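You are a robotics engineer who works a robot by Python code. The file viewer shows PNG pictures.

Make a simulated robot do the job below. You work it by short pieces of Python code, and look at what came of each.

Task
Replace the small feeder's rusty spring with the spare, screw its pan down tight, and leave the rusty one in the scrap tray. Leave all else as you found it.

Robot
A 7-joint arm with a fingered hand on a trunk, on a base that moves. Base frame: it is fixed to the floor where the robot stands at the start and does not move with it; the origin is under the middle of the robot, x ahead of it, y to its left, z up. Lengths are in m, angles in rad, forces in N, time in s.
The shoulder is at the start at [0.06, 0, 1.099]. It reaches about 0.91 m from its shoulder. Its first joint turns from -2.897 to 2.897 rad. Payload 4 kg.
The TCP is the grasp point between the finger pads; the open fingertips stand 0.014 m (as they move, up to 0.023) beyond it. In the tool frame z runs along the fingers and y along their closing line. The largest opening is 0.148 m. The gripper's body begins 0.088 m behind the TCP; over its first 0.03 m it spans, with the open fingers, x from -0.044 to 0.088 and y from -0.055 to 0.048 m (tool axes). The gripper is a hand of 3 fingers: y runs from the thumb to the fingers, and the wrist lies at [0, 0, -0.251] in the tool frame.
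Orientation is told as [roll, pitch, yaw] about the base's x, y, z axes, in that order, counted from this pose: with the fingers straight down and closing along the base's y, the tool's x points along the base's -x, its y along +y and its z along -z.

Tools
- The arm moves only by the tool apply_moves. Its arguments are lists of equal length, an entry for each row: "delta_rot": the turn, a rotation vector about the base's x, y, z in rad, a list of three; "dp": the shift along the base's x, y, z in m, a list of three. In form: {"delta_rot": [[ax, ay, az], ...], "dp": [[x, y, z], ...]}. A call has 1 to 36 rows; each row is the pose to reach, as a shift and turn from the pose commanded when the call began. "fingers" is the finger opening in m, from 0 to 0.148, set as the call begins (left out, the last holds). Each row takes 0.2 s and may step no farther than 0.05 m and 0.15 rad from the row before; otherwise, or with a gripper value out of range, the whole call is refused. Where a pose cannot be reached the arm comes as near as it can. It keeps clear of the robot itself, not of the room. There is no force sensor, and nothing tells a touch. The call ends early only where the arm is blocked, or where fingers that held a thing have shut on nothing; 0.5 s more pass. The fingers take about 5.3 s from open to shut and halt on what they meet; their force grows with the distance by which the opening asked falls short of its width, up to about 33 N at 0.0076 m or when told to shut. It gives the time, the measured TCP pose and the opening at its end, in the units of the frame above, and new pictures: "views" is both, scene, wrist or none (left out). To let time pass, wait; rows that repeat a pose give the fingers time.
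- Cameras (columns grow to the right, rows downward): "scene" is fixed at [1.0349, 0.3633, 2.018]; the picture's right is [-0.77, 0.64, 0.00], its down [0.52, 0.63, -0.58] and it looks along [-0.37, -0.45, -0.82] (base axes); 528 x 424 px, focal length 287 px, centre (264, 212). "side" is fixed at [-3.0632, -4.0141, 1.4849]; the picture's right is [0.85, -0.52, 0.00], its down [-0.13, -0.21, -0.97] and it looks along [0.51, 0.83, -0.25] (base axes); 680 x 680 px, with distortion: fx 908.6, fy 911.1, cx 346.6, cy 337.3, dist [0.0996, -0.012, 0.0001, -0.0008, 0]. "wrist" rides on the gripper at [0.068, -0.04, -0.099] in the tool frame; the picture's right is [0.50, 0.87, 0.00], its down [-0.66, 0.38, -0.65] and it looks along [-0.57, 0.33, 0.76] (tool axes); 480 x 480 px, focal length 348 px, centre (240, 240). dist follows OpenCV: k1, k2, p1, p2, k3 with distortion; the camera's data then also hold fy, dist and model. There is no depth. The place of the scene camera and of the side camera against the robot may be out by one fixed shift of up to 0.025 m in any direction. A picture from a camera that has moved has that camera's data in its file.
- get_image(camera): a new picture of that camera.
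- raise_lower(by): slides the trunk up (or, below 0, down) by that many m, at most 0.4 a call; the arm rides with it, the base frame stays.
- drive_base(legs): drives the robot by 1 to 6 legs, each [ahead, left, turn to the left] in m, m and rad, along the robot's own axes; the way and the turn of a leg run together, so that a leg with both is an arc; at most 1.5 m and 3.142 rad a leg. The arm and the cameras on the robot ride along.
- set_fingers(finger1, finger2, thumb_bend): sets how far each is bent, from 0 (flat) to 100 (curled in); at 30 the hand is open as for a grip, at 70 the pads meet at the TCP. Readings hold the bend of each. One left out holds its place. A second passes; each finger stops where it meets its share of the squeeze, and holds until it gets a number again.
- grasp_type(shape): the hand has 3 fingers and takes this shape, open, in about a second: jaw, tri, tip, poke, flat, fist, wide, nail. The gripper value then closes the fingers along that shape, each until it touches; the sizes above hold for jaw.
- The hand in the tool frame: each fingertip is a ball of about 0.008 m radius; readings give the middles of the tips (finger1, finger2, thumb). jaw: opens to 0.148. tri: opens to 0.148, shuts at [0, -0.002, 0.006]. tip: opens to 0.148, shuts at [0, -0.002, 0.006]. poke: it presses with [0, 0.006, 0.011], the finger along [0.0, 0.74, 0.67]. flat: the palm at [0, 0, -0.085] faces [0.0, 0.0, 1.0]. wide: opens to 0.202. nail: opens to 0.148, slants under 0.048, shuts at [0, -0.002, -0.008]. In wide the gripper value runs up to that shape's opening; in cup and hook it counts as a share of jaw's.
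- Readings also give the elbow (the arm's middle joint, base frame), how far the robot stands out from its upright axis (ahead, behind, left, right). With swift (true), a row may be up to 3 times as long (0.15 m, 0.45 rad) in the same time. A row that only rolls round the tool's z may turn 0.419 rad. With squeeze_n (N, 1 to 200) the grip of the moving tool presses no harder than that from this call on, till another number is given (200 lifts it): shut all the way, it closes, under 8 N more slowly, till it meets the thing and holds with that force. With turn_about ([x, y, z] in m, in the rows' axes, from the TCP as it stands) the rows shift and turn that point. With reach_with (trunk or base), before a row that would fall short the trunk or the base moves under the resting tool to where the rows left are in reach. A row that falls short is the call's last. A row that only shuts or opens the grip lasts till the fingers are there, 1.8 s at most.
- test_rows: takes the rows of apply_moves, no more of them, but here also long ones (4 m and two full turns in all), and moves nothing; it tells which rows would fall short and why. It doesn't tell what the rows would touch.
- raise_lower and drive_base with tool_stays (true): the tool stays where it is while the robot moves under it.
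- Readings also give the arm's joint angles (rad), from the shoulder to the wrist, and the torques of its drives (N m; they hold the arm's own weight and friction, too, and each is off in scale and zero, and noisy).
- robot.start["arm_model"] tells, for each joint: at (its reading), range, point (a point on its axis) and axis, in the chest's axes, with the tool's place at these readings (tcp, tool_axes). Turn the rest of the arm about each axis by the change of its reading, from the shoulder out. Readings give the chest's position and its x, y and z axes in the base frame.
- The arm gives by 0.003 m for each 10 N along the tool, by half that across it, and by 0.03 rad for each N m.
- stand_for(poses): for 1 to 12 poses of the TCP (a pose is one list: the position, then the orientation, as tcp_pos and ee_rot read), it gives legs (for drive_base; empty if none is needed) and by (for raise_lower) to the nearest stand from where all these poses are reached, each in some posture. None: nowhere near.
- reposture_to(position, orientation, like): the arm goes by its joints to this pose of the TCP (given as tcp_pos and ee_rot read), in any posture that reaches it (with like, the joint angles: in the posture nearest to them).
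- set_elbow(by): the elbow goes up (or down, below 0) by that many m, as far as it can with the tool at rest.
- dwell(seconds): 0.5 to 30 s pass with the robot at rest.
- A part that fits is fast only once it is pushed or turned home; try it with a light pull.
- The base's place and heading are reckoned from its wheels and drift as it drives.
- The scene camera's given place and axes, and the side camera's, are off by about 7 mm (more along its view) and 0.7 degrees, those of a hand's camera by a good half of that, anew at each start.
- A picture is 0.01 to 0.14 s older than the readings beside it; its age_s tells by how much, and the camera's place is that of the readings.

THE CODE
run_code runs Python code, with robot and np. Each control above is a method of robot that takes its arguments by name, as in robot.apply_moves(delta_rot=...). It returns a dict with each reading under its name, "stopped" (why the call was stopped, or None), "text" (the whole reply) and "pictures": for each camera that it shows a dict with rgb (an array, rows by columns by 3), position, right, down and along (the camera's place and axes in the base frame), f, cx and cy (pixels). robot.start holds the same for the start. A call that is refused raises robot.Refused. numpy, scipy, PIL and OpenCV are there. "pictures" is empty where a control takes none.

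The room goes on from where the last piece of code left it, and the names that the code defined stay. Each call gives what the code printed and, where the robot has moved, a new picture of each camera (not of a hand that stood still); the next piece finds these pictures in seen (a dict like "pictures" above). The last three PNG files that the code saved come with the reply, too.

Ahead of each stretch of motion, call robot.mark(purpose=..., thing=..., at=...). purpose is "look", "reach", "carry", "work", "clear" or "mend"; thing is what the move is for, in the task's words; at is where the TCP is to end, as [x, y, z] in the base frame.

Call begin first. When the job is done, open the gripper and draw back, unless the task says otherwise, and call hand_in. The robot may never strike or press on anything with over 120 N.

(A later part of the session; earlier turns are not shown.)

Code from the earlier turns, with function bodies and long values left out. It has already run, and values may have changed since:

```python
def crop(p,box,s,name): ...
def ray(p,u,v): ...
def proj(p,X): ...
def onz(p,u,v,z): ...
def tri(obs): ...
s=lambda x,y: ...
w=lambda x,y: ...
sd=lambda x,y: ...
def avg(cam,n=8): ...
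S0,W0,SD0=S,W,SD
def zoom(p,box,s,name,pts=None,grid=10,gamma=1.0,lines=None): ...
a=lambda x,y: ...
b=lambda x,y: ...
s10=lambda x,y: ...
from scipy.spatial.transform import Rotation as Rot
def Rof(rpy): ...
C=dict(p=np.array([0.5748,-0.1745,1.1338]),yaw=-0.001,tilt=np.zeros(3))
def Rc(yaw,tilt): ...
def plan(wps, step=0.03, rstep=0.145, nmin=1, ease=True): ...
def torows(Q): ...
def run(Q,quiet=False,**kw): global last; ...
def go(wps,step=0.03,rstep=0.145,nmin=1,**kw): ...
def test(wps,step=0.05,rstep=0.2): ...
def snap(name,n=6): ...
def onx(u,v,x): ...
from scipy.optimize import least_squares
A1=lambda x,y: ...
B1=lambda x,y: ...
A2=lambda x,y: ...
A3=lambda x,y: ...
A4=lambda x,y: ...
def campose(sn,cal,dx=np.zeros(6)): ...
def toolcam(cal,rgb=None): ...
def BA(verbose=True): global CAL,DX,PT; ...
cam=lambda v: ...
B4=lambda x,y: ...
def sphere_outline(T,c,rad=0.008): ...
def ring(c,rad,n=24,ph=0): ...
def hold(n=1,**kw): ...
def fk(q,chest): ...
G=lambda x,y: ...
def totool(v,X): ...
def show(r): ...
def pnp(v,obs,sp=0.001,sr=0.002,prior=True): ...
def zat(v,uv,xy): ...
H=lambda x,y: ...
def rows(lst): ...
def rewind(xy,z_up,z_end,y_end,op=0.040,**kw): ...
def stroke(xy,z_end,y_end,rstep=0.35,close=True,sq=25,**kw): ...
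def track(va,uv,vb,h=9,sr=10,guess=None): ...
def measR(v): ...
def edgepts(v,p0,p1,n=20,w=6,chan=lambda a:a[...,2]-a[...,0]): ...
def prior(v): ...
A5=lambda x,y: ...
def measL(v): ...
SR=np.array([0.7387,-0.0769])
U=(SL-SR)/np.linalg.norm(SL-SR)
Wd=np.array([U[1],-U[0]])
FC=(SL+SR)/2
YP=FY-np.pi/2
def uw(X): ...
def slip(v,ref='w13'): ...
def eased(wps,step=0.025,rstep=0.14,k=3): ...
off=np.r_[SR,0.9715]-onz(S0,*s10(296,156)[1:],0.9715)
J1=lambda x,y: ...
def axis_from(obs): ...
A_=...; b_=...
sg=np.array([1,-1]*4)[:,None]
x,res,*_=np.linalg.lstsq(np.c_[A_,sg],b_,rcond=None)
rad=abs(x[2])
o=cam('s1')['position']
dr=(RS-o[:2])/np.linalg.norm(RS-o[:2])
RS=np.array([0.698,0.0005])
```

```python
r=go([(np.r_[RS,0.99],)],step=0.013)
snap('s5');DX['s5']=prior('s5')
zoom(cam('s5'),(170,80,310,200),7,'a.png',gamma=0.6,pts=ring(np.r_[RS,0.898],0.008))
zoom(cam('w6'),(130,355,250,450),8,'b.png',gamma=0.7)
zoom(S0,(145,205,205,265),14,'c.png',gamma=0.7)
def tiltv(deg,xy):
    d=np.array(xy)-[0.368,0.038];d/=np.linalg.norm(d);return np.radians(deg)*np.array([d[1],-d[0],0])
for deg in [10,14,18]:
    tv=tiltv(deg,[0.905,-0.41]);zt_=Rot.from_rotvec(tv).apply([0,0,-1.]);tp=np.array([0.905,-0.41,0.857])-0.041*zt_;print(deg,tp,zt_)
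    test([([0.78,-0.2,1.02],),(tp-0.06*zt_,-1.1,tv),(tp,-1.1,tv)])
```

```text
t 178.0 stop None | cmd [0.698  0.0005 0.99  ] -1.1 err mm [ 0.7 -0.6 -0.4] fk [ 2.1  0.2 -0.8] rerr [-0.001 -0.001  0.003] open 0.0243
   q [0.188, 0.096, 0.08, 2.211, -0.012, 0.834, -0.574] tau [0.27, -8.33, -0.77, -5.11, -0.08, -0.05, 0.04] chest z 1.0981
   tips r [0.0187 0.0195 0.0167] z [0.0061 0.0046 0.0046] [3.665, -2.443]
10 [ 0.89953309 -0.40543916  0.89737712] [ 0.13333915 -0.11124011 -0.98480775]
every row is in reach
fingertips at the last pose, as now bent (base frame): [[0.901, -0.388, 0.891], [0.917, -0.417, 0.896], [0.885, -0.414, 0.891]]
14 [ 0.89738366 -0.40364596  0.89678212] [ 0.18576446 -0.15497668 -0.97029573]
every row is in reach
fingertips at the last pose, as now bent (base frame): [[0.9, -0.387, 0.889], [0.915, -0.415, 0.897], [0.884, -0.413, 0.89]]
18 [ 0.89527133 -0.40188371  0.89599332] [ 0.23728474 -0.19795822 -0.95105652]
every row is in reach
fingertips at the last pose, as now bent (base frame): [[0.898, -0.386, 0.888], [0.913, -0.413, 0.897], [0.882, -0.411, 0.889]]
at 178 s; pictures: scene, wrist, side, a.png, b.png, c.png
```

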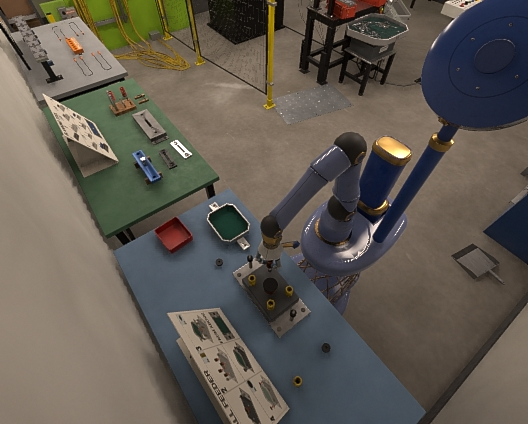

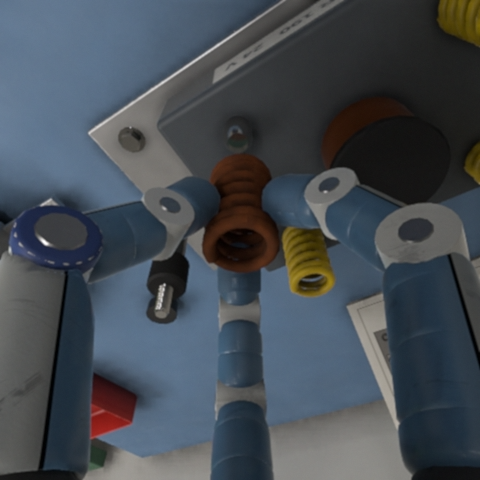

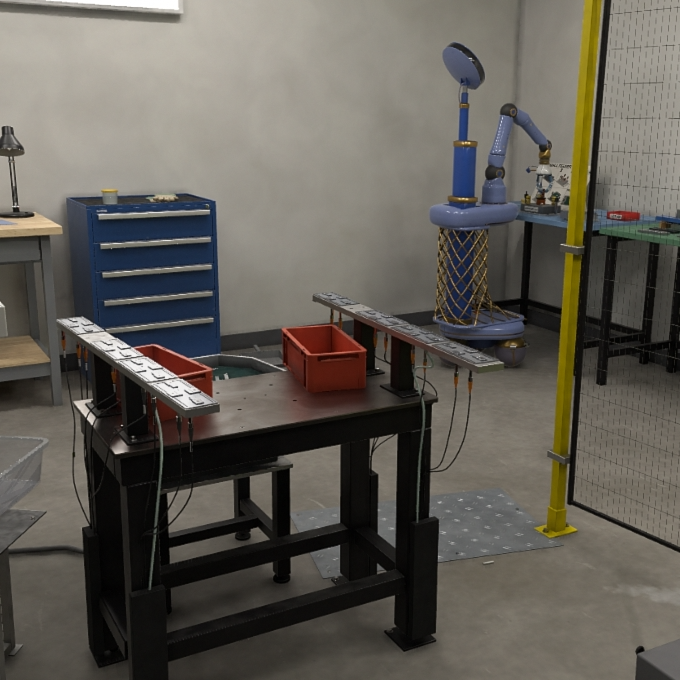

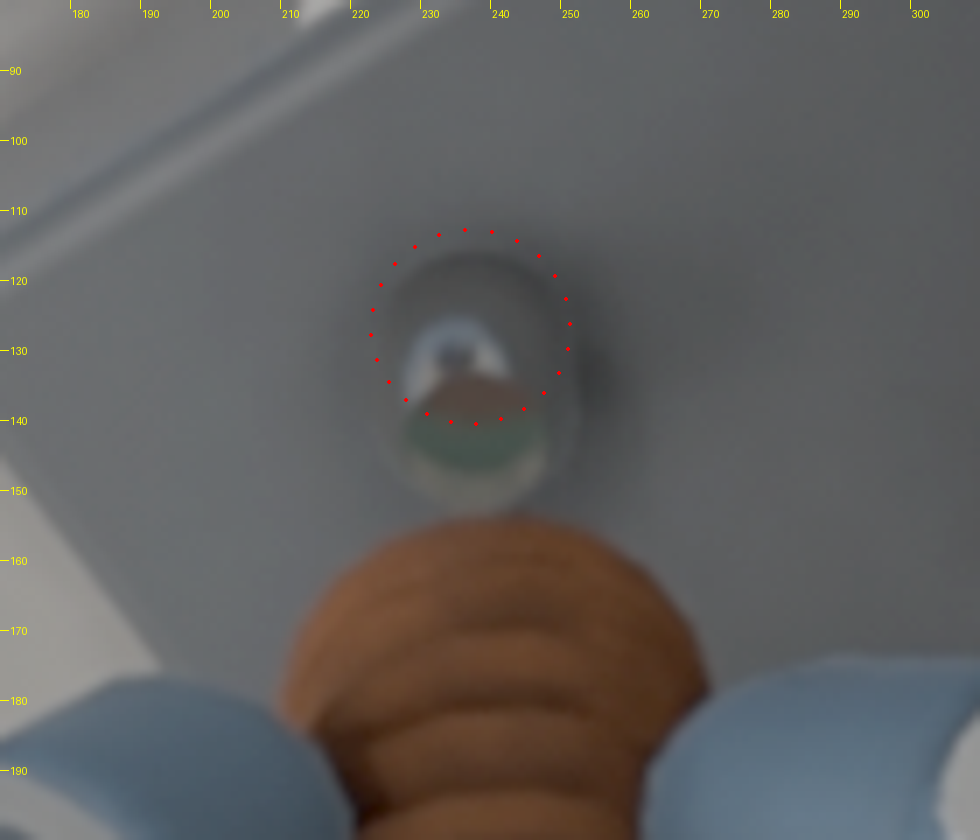

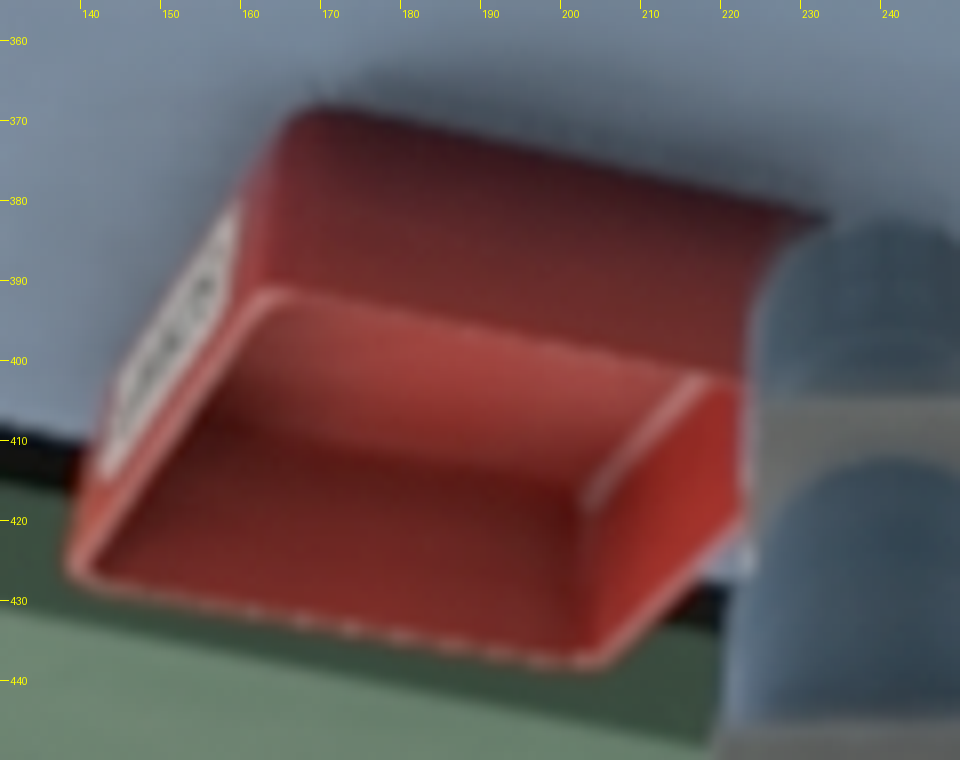

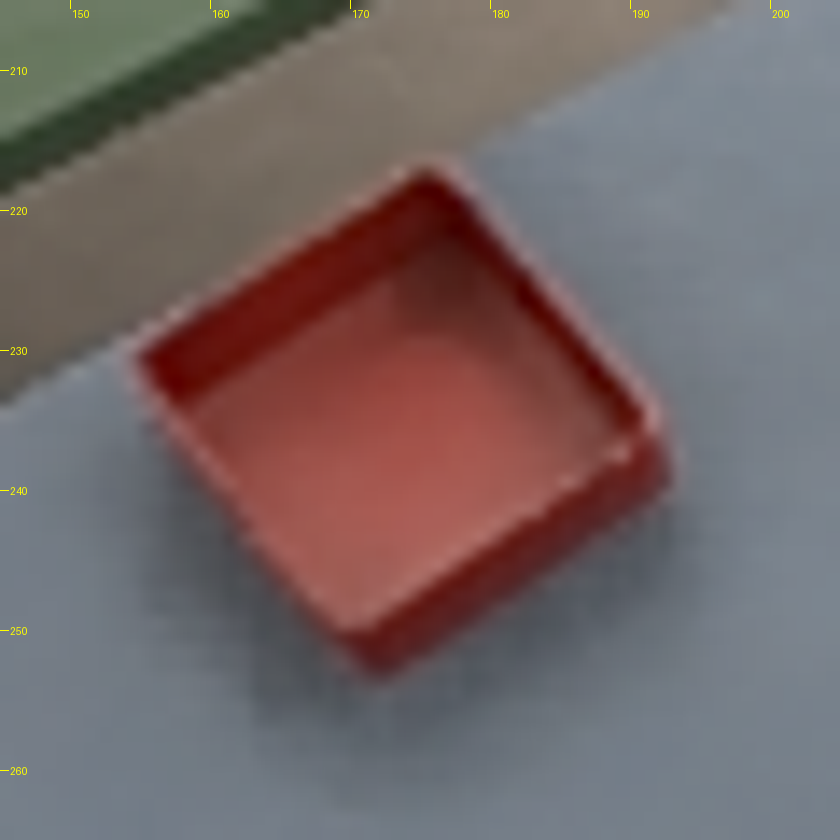

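```python
c6=cam('w6');t6=lambda x,y:(130+x/8,355+y/8)
Xb=onz(c6,*t6(305,108),0.85);Xt=zat('w6',t6(265,297),Xb);print(Xb,Xt)
print([onz(c6,*t6(*q),Xt[2]).round(3) for q in [(265,297),(75,572),(600,662)]])
TV=tiltv(10,[0.905,-0.41]);ZT=Rot.from_rotvec(TV).apply([0,0,-1.]);TP=np.array([0.905,-0.412,0.856])-0.041*ZT
r=go([(np.r_[RS+[0.005,-0.005],1.025],),([0.78,-0.15,1.035],-1.1,TV*0.3),([0.875,-0.37,0.99],-1.1,TV),(TP+[0,0,0.05],-1.1,TV),(TP+[0,0,0.012],-1.1,TV)],step=0.03)
snap('s6');DX['s6']=prior('s6')
```

```text
[ 0.85640493 -0.35811957  0.85      ] [ 0.8547 -0.3586  0.887 ]
[array([ 0.855, -0.359,  0.887]), array([ 0.859, -0.487,  0.887]), array([ 0.975, -0.483,  0.887])]
t 182.2 stop None | cmd [ 0.8995 -0.4074  0.9084] -1.1 err mm [ 1.6 -1.1 -0.3] fk [ 2.7 -0.7 -0. ] rerr [0.    0.001 0.   ] open 0.0243
   q [0.682, 1.211, -0.054, 0.557, 0.054, 1.201, -1.183] tau [0.6, -22.11, -0.84, -6.68, -0.07, -0.29, 0.0] chest z 1.0981
   tips r [0.0187 0.0195 0.0167] z [0.0061 0.0046 0.0046] [4.363, -1.92]
at 182 s; pictures: scene, wrist, side
```

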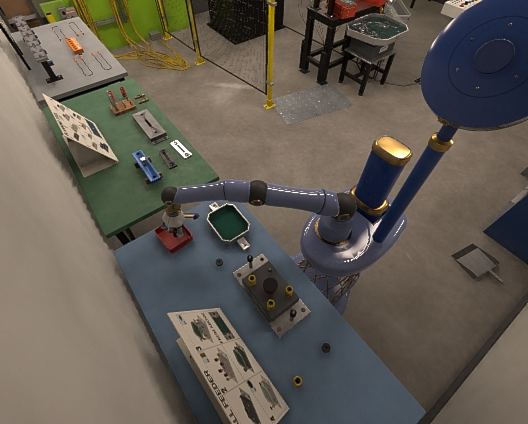

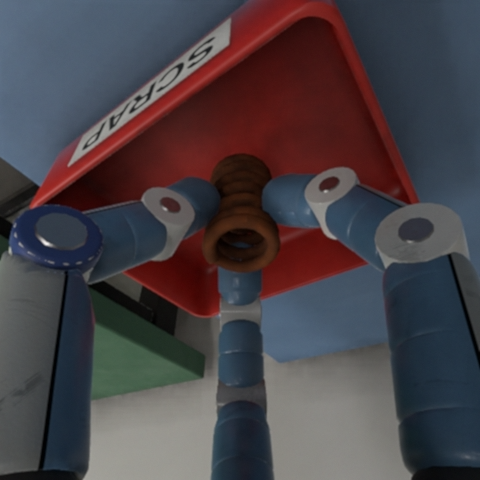

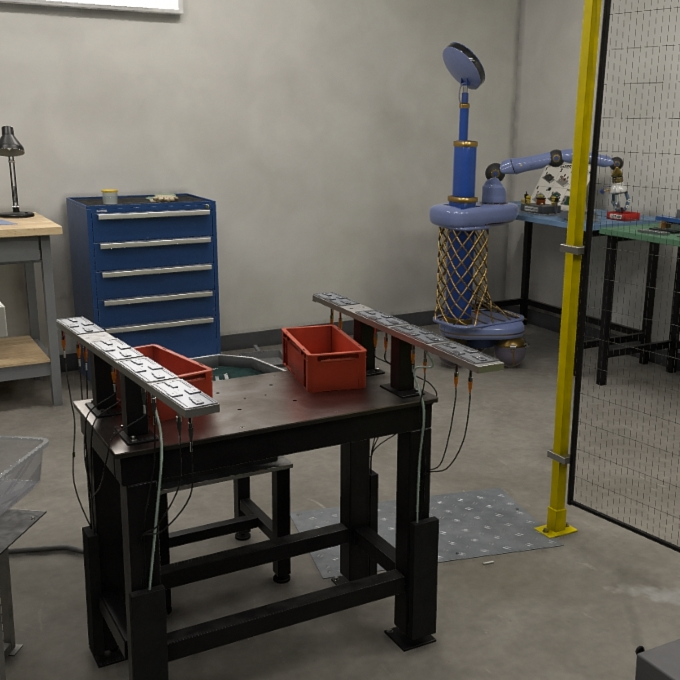

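```python
r=go([(TP,)],step=0.004)
robot.mark(purpose="clear",thing="rusty spring",at=(TP+[0,0,0.05]).tolist())
r=hold(1,fingers=0.046)
snap('s7');DX['s7']=prior('s7');zoom(cam('s7'),(0,0,480,400),2,'a.png',gamma=0.7,grid=0)
SP=tri([(cam('w1'),*B1(527,1043)[1:]),(cam('l1'),171,427)]);print(SP,onz(S0,*s(789,903)[1:],0.9)+off)
robot.mark(purpose="reach",thing="spare spring",at=[0.878,0.36,0.892])
Z3=np.zeros(3)
r=go([(TP+[0.003,-0.003,0.035],),([0.86,-0.33,1.0],-1.1,TV*0.7),([0.80,-0.1,1.03],-1.1,Z3),([0.81,0.22,1.025],-1.1,Z3),([0.865,0.345,0.985],-1.1,Z3),([0.878,0.36,0.94],-1.1,Z3)],step=0.035)
snap('s8');DX['s8']=prior('s8');zoom(cam('s8'),(120,60,360,280),5,'b.png',gamma=0.7,pts=ring([0.878,0.36,0.898],0.0135)+ring([0.878,0.36,0.852],0.0135))
```

```text
t 183.1 stop None | cmd [ 0.8995 -0.4074  0.8964] -1.1 err mm [ 1.5 -0.7  0.6] fk [ 2.7 -0.5  0.4] rerr [ 0.    -0.     0.001] open 0.0238
   q [0.682, 1.215, -0.052, 0.585, 0.054, 1.168, -1.185] tau [0.24, -22.15, -0.87, -6.46, -0.09, -0.28, 0.02] chest z 1.0981
   tips r [0.0186 0.0195 0.0167] z [0.0046 0.0046 0.0046] [4.363, -1.92]
t 184.5 stop None | cmd [ 0.8995 -0.4074  0.8964] -1.1 err mm [ 1.6 -0.8  0.8] fk [ 2.7 -0.4  0.4] rerr [ 0.    -0.     0.001] open 0.0458
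   q [0.682, 1.215, -0.052, 0.585, 0.054, 1.168, -1.185] tau [0.31, -21.95, -1.03, -6.19, -0.09, -0.23, 0.02] chest z 1.0981
   tips r [0.0296 0.0318 0.031 ] z [0.0064 0.0062 0.0061] [4.363, -1.92]
(array([0.8707, 0.351 , 0.9   ]), [array([-0. , -0.2]), array([-0.2,  0.3])]) [0.88130643 0.36384655 0.9       ]
t 190.4 stop None | cmd [0.878 0.36  0.94 ] -1.1 err mm [ 0.5  0.4 -0.1] fk [ 0.   1.1 -1.5] rerr [ 0.     0.    -0.002] open 0.0461
   q [-0.483, 0.92, 0.168, 1.035, -0.143, 1.197, 0.169] tau [0.67, -19.97, 0.28, -5.56, -0.05, -0.07, -0.02] chest z 1.0982
   tips r [0.0296 0.0318 0.031 ] z [0.0064 0.0062 0.0061] [3.142, -3.491]
at 190 s; pictures: scene, wrist, side, a.png, b.png
```

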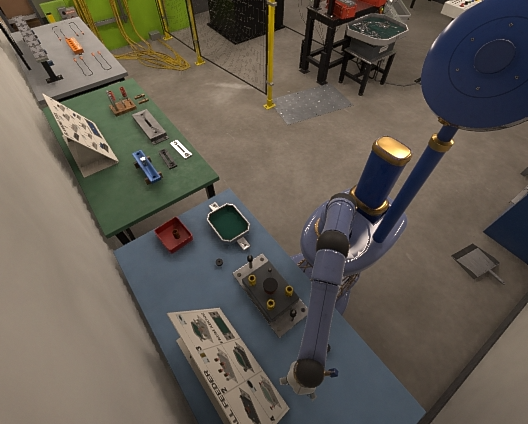

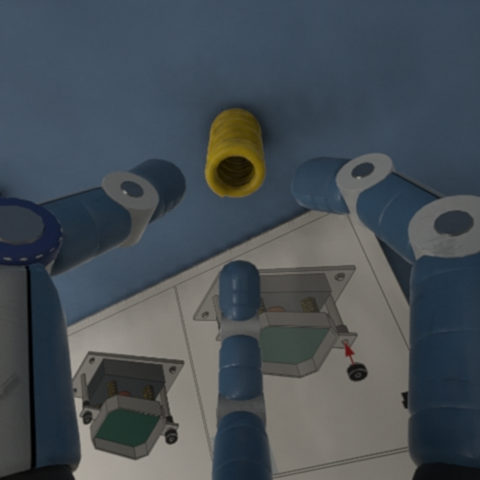

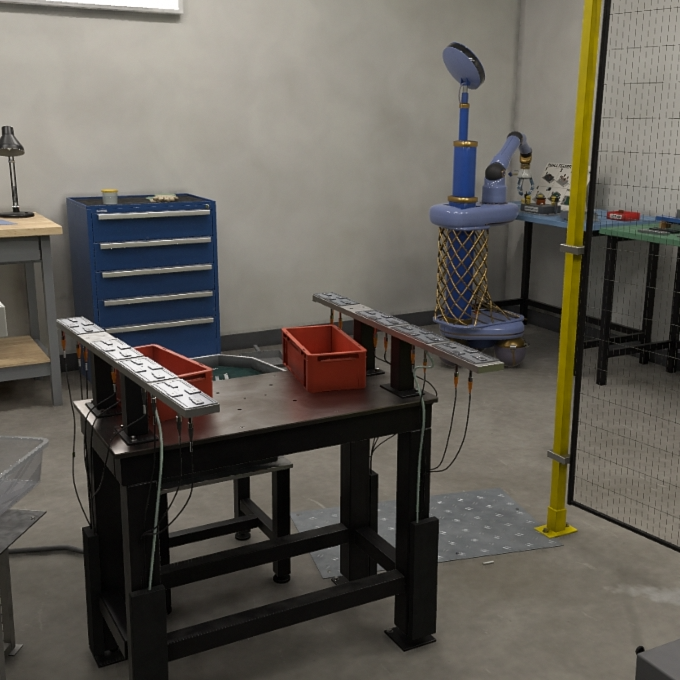

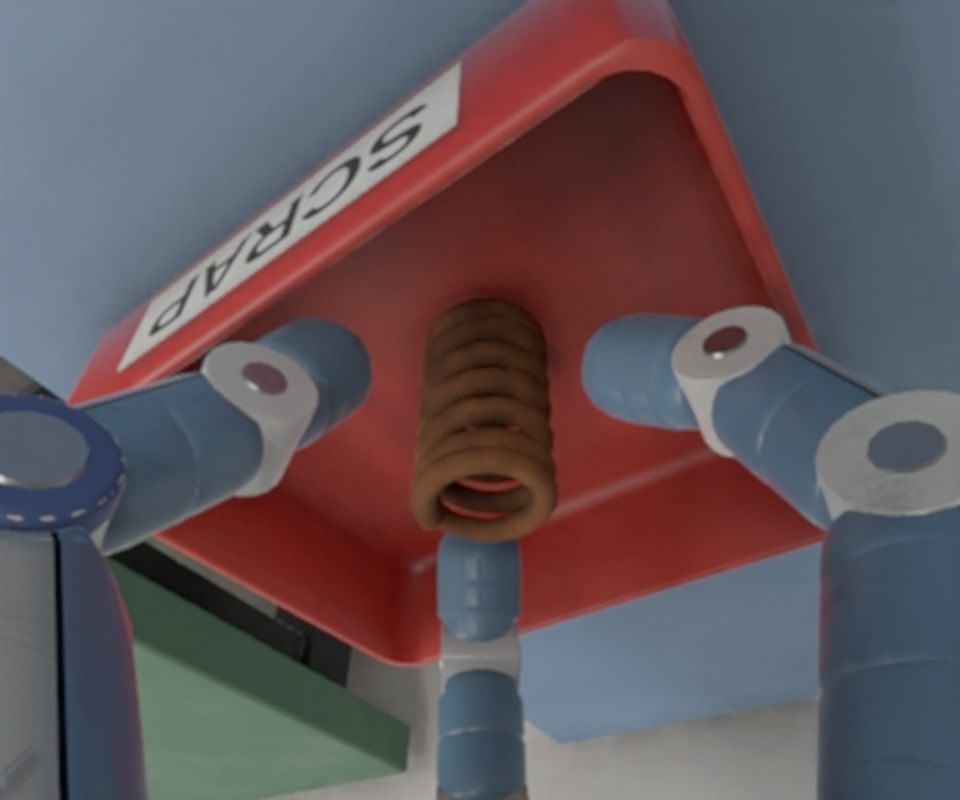

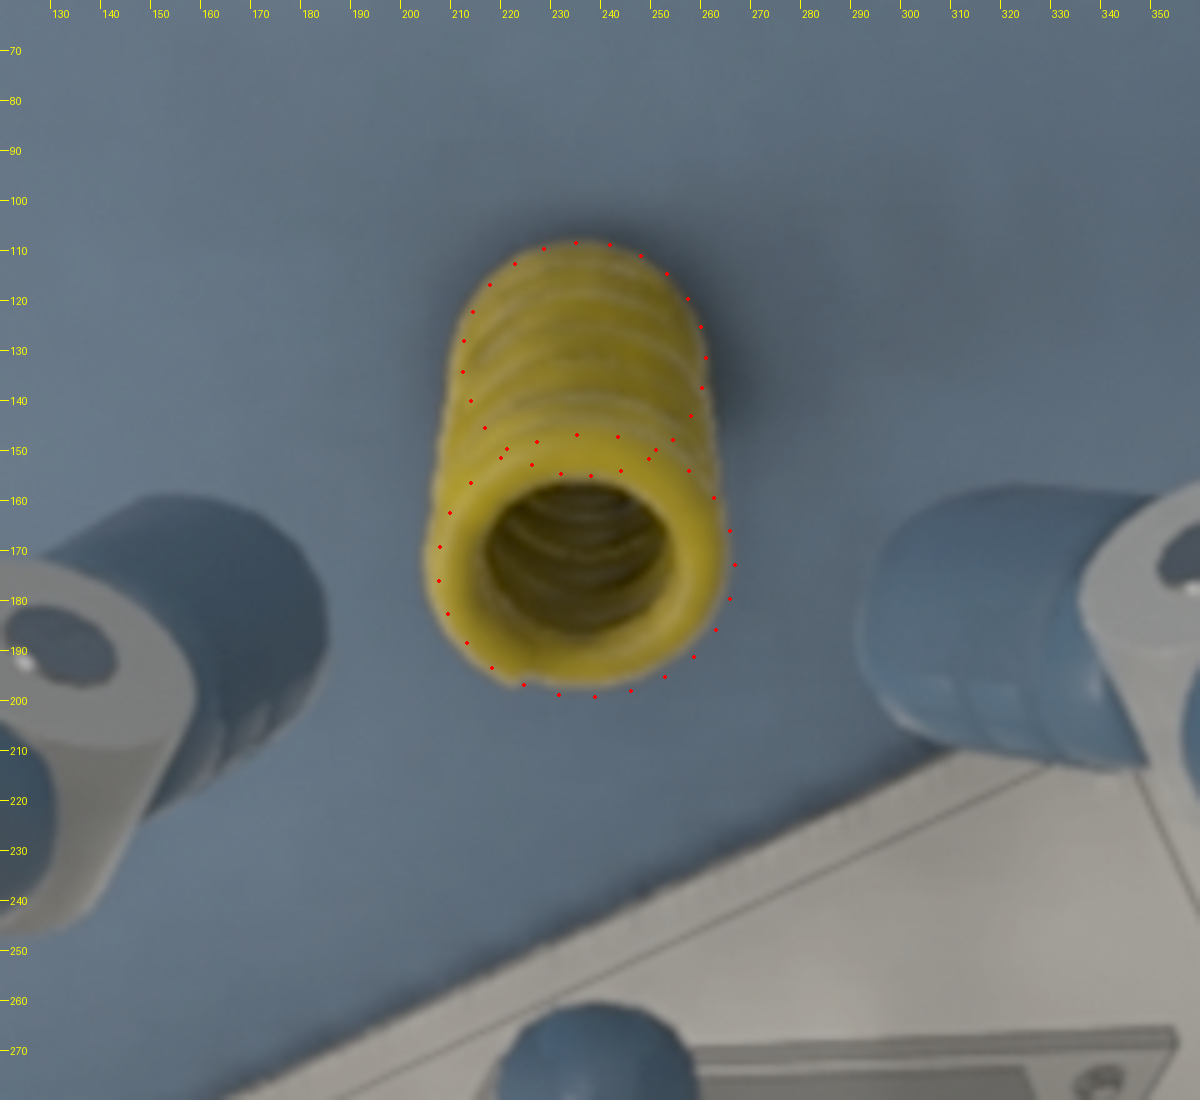

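```python
SPxy=np.array([0.877,0.3595])
r=go([(np.r_[SPxy,0.915],),(np.r_[SPxy,0.892],)],step=0.012,fingers=0.036)
r=hold(1,fingers=0.0,squeeze_n=20)
snap('s9');DX['s9']=prior('s9');zoom(cam('s9'),(140,120,340,300),5,'a.png',gamma=0.7)
robot.mark(purpose="carry",thing="spare spring",at=[RS[0],RS[1],0.94])
if 0.02<r['opening']<0.03:
    r=go([(np.r_[SPxy,0.92],),([0.86,0.335,1.0],),([0.80,0.25,1.035],),([0.71,0.04,1.025],),(np.r_[RS,0.995],),(np.r_[RS,0.975],)],step=0.03)
    snap('s10');DX['s10']=prior('s10');zoom(cam('s10'),(140,100,340,300),5,'b.png',gamma=0.6)
```

```text
t 191.7 stop None | cmd [0.877  0.3595 0.892 ] -1.1 err mm [ 0.   1.1 -0.5] fk [ 0.5  2.  -0.7] rerr [ 0.001 -0.002 -0.001] open 0.0363
   q [-0.485, 0.974, 0.161, 1.082, -0.15, 1.094, 0.175] tau [0.16, -20.02, 0.18, -5.17, -0.07, -0.15, 0.04] chest z 1.0981
   tips r [0.0259 0.0249 0.0263] z [0.006  0.0063 0.0062] [3.316, -3.491]
t 193.1 stop None | cmd [0.877  0.3595 0.892 ] -1.1 err mm [ 0.   1.1 -0.3] fk [1.1 2.2 0.5] rerr [ 0.003 -0.005 -0.001] open 0.0241
   q [-0.485, 0.972, 0.161, 1.082, -0.15, 1.093, 0.175] tau [0.27, -20.83, 0.07, -5.74, -0.09, -0.06, 0.02] chest z 1.0981
   tips r [0.0183 0.0194 0.0184] z [0.0044 0.0056 0.0055] [3.316, -3.491]
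t 197.2 stop None | cmd [0.698  0.0005 0.975 ] -1.1 err mm [-0.2 -1.9  0.1] fk [ 0.5 -1.9 -1.2] rerr [ 0.001  0.    -0.003] open 0.0245
   q [0.094, 0.124, -0.028, 2.234, 0.007, 0.784, -0.595] tau [-0.09, -9.35, -0.49, -4.65, -0.14, -0.11, 0.07] chest z 1.0981
   tips r [0.0183 0.0184 0.0172] z [0.0044 0.0052 0.005 ] [3.665, -2.443]
at 197 s; pictures: scene, wrist, side, a.png, b.png
```

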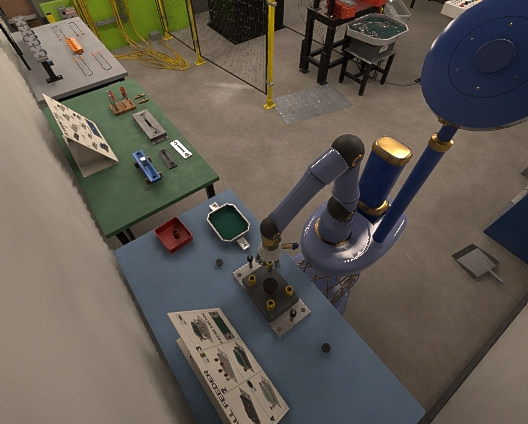

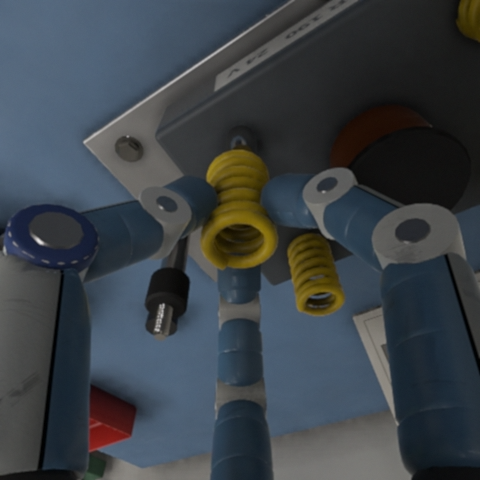

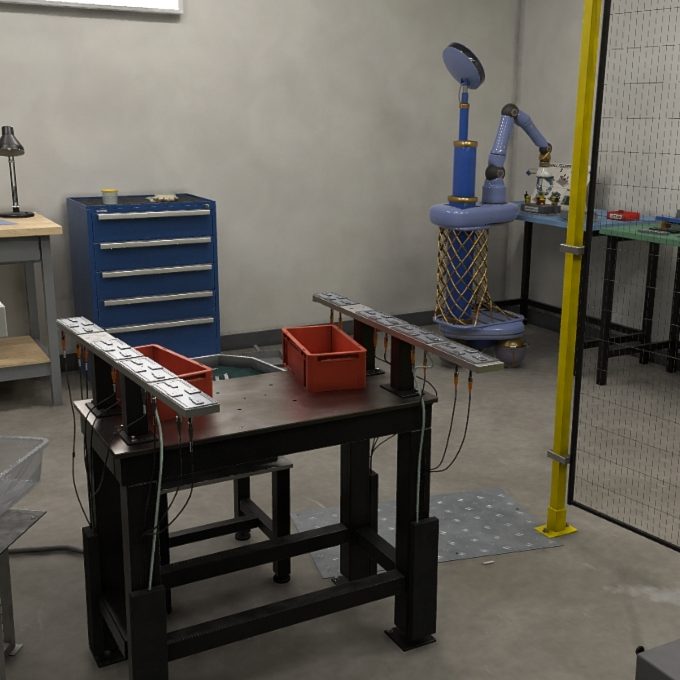

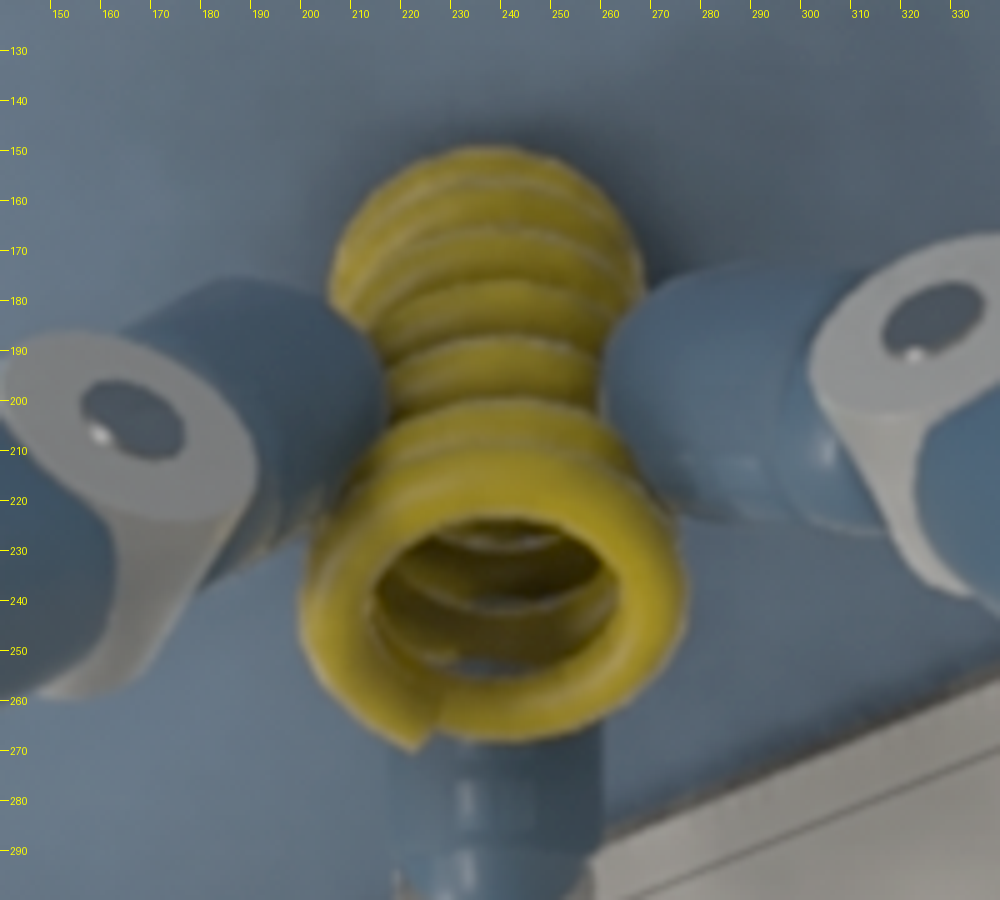

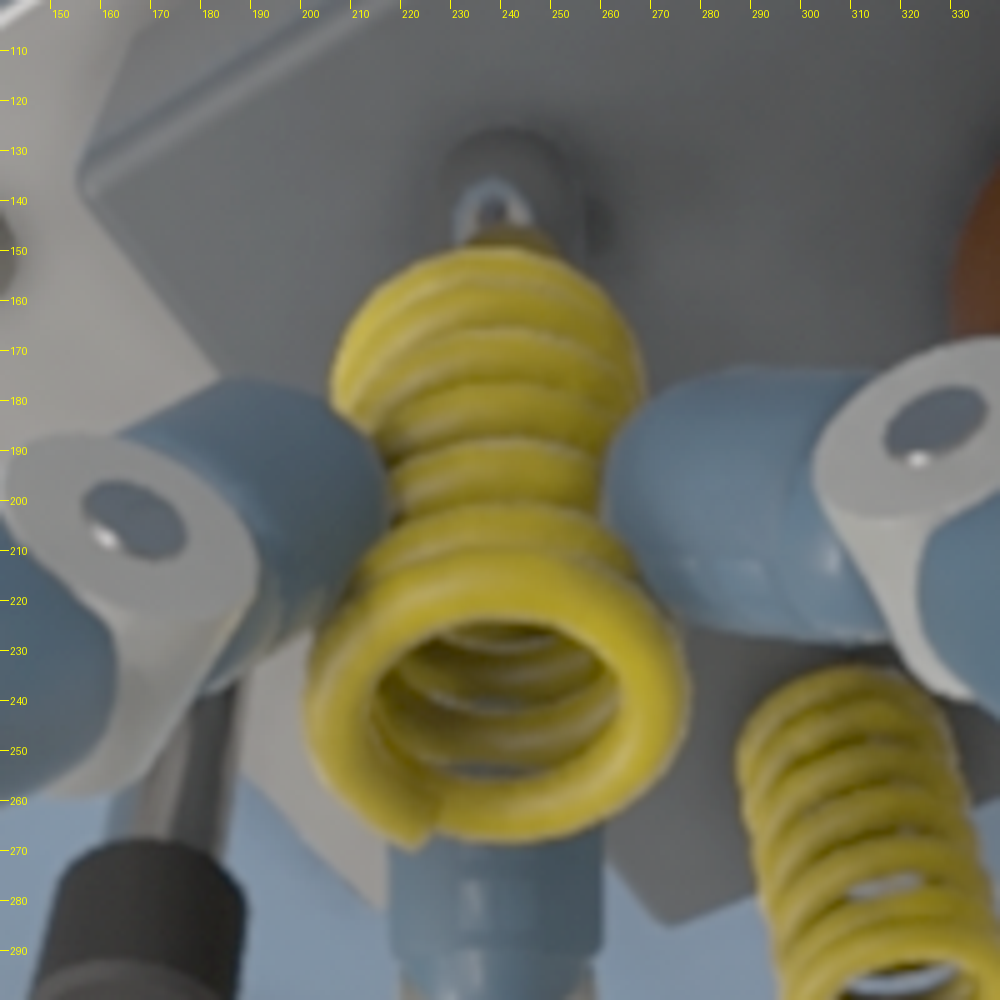

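```python
def circ(v,uvs,z,rad=None):
    X=np.array([onz(cam(v),*uv,z)[:2] for uv in uvs])
    f=(lambda c:np.linalg.norm(X-c[:2],axis=1)-(c[2] if rad is None else rad))
    return least_squares(f,np.r_[X.mean(0)+(X.mean(0)-cam(v)['position'][:2])*0.05,0.01],x_scale=1e-3).x.round(4)
K=lambda x,y:(140+x/5,100+y/5);K5=lambda x,y:(170+x/7,80+y/7)
zt_=C['p'][2]+DX['s10'][2]
cs=circ('s10',[K(331,385),K(365,310),K(420,266),K(495,247),K(565,266),K(620,320),K(644,385)],zt_-0.040);print('spring',cs)
cp=circ('s10',[K(442,180),K(465,142),K(510,126),K(555,143),K(582,185)],0.898);print('peg',cp)
print('peg s5',circ('s5',[K5(378,330),K5(410,272),K5(475,250),K5(540,275),K5(573,335)],0.898))
```

```text
spring [ 0.6992 -0.0028  0.0141]
peg [0.6984 0.0009 0.0075]
peg s5 [ 0.6994 -0.0001  0.0079]
at 197 s; pictures: none, as the robot has not moved
```

```python
RS2=RS+[-0.0003,0.0025]
r=go([(np.r_[RS2,0.968],),(np.r_[RS2,0.961],)],step=0.006)
snap('s11');DX['s11']=prior('s11');zoom(cam('s11'),(170,110,310,210),7,'b.png',gamma=0.6,pts=ring([0.6986,0.0007,0.898],0.0077))
```

```text
t 198.1 stop None | cmd [0.6977 0.003  0.961 ] -1.1 err mm [ 0.4 -1.1  0.6] fk [ 2.1 -0.6 -0.7] rerr [-0.  0. -0.] open 0.0245
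   q [0.086, 0.154, -0.023, 2.248, 0.005, 0.74, -0.583] tau [0.56, -9.6, -0.64, -4.47, -0.01, -0.03, 0.0] chest z 1.0981
   tips r [0.0183 0.0184 0.0172] z [0.0044 0.0052 0.005 ] [3.665, -2.443]
at 198 s; pictures: scene, wrist, side, b.png
```

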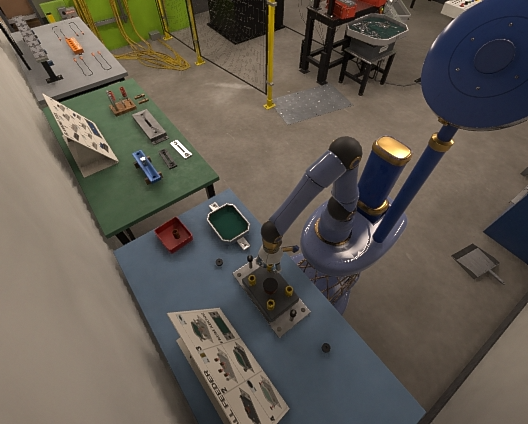

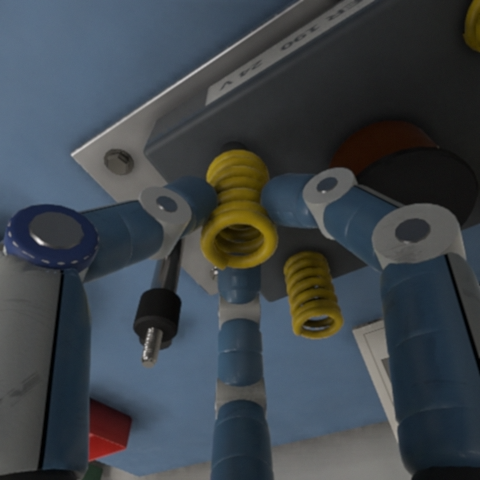

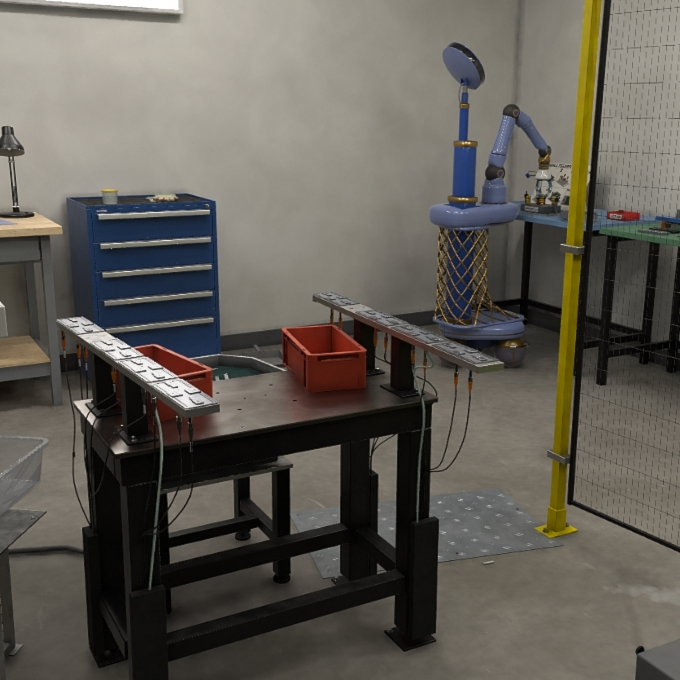

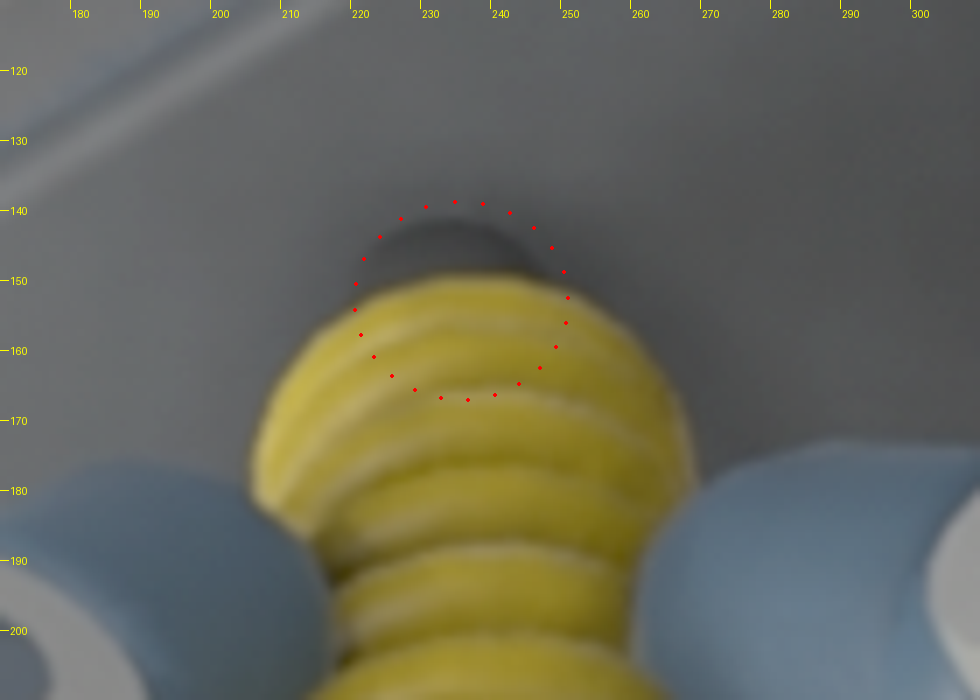

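```python
RS2=RS2+[-0.0004,-0.001]
r=go([(np.r_[RS2,0.957],),(np.r_[RS2,0.946],)],step=0.004)
if r['tcp_pos'][2]<0.9485:
    r=go([(np.r_[RS2,0.9365],)],step=0.0035)
snap('s12');DX['s12']=prior('s12');zoom(cam('s12'),(140,120,340,300),5,'b.png',gamma=0.7,pts=ring([0.6986,0.0005,0.900],0.0135)+ring([0.6986,0.0005,0.946],0.0135))
```

```text
t 199.1 stop None | cmd [0.6973 0.002  0.946 ] -1.1 err mm [ 0.4 -0.3  0.2] fk [ 1.2 -0.4  0. ] rerr [ 0.    -0.002 -0.002] open 0.0245
   q [0.089, 0.182, -0.023, 2.269, 0.007, 0.689, -0.586] tau [0.22, -9.92, -0.81, -3.82, -0.06, -0.07, 0.06] chest z 1.0981
   tips r [0.0183 0.0188 0.0172] z [0.0044 0.005  0.005 ] [4.712, -3.491]
t 200.0 stop None | cmd [0.6973 0.002  0.9365] -1.1 err mm [-1.3 -1.1  3.7] fk [ 0.1 -0.2  3.8] rerr [ 0.001 -0.002 -0.001] open 0.0245
   q [0.091, 0.199, -0.023, 2.274, 0.009, 0.667, -0.59] tau [0.69, -6.56, -0.76, -2.49, -0.04, -0.52, -0.03] chest z 1.0992
   tips r [0.0183 0.0188 0.0172] z [0.0044 0.005  0.005 ] [4.712, -3.491]
at 200 s; pictures: scene, wrist, side, b.png
```

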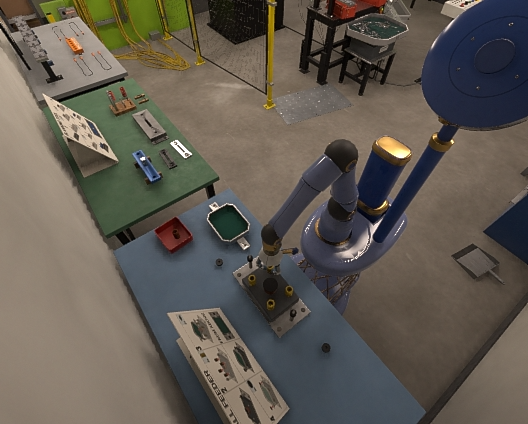

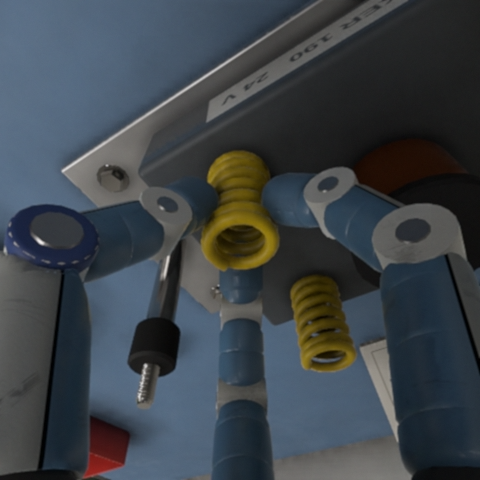

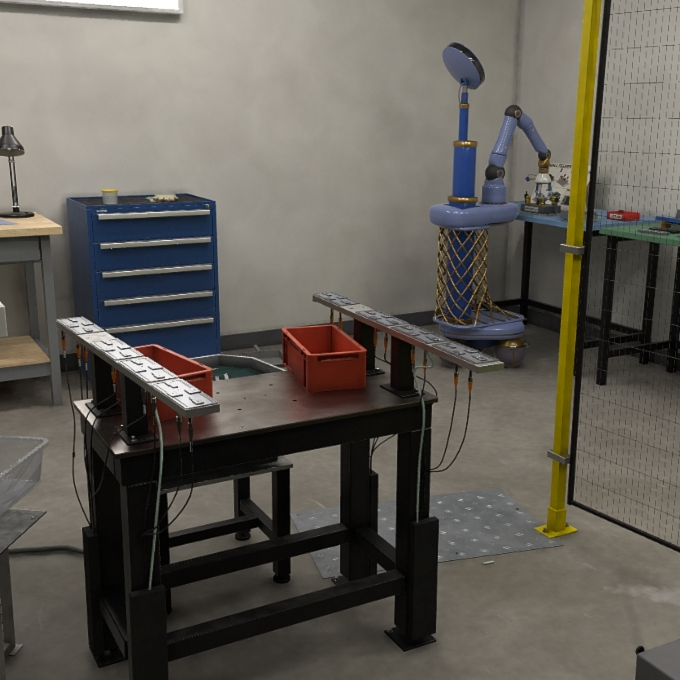

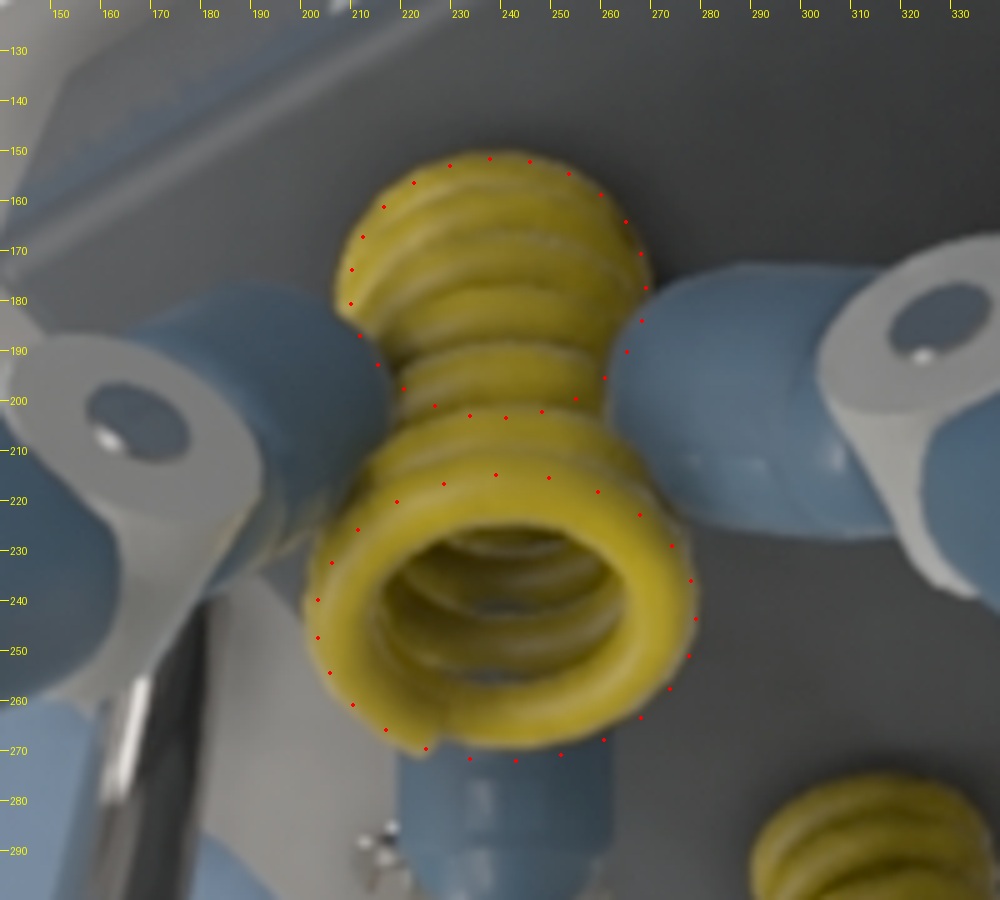

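```python
robot.mark(purpose="clear",thing="spare spring",at=[RS2[0],RS2[1],0.995])
r=run(rows([(np.r_[RS2,z],-1.1) for z in [0.938,0.9395,0.9405,0.946,0.957,0.974,0.995]]),fingers=0.044)
snap('s13');DX['s13']=prior('s13')
zoom(cam('s13'),(140,80,360,300),5,'a.png',gamma=0.7,pts=sum([ring(np.r_[FC+a_*0.06*U+b_*0.0435*Wd,0.946],0.0135) for a_,b_ in [(-1,-1),(-1,1)]],[]))
robot.mark(purpose="reach",thing="small feeder's pan",at=[0.708,-0.31,0.878])
r=go([([0.699,-0.03,1.02],-1.17),([0.705,-0.22,1.015],-1.5),([0.708,-0.30,0.96],YP),([0.708,-0.311,0.90],YP)],step=0.028,fingers=0.202)
snap('w19');DX['w19']=prior('w19')
zoom(avg('scene',8),(230,245,320,340),10,'b.png',gamma=0.7)
```

```text
t 201.9 stop None | cmd [0.6973 0.002  0.995 ] -1.1 err mm [ 1.3 -0.1  1.1] fk [-0.3  0.4  1. ] rerr [-0.001 -0.002 -0.001] open 0.0433
   q [0.087, 0.079, -0.023, 2.208, 0.002, 0.853, -0.581] tau [0.47, -7.89, -0.84, -5.2, -0.07, 0.03, 0.01] chest z 1.0986
   tips r [0.0304 0.03   0.0298] z [0.0054 0.0064 0.0063] [3.665, -2.443]
t 205.2 stop None | cmd [ 0.708 -0.311  0.9  ] -1.615 err mm [ 1.2 -0.4  0.5] fk [ 0.3 -0.8  0.4] rerr [0.002 0.005 0.001] open 0.2016
   q [0.607, 0.654, -0.26, 1.691, 0.211, 0.829, -0.916] tau [0.09, -16.51, -2.0, -4.38, -0.04, -0.09, 0.01] chest z 1.0986
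   tips r [0.1098 0.1101 0.1091] z [-0.0112 -0.0123 -0.0134] [4.538, -2.967]
at 205 s; pictures: scene, wrist, side, a.png, b.png
```

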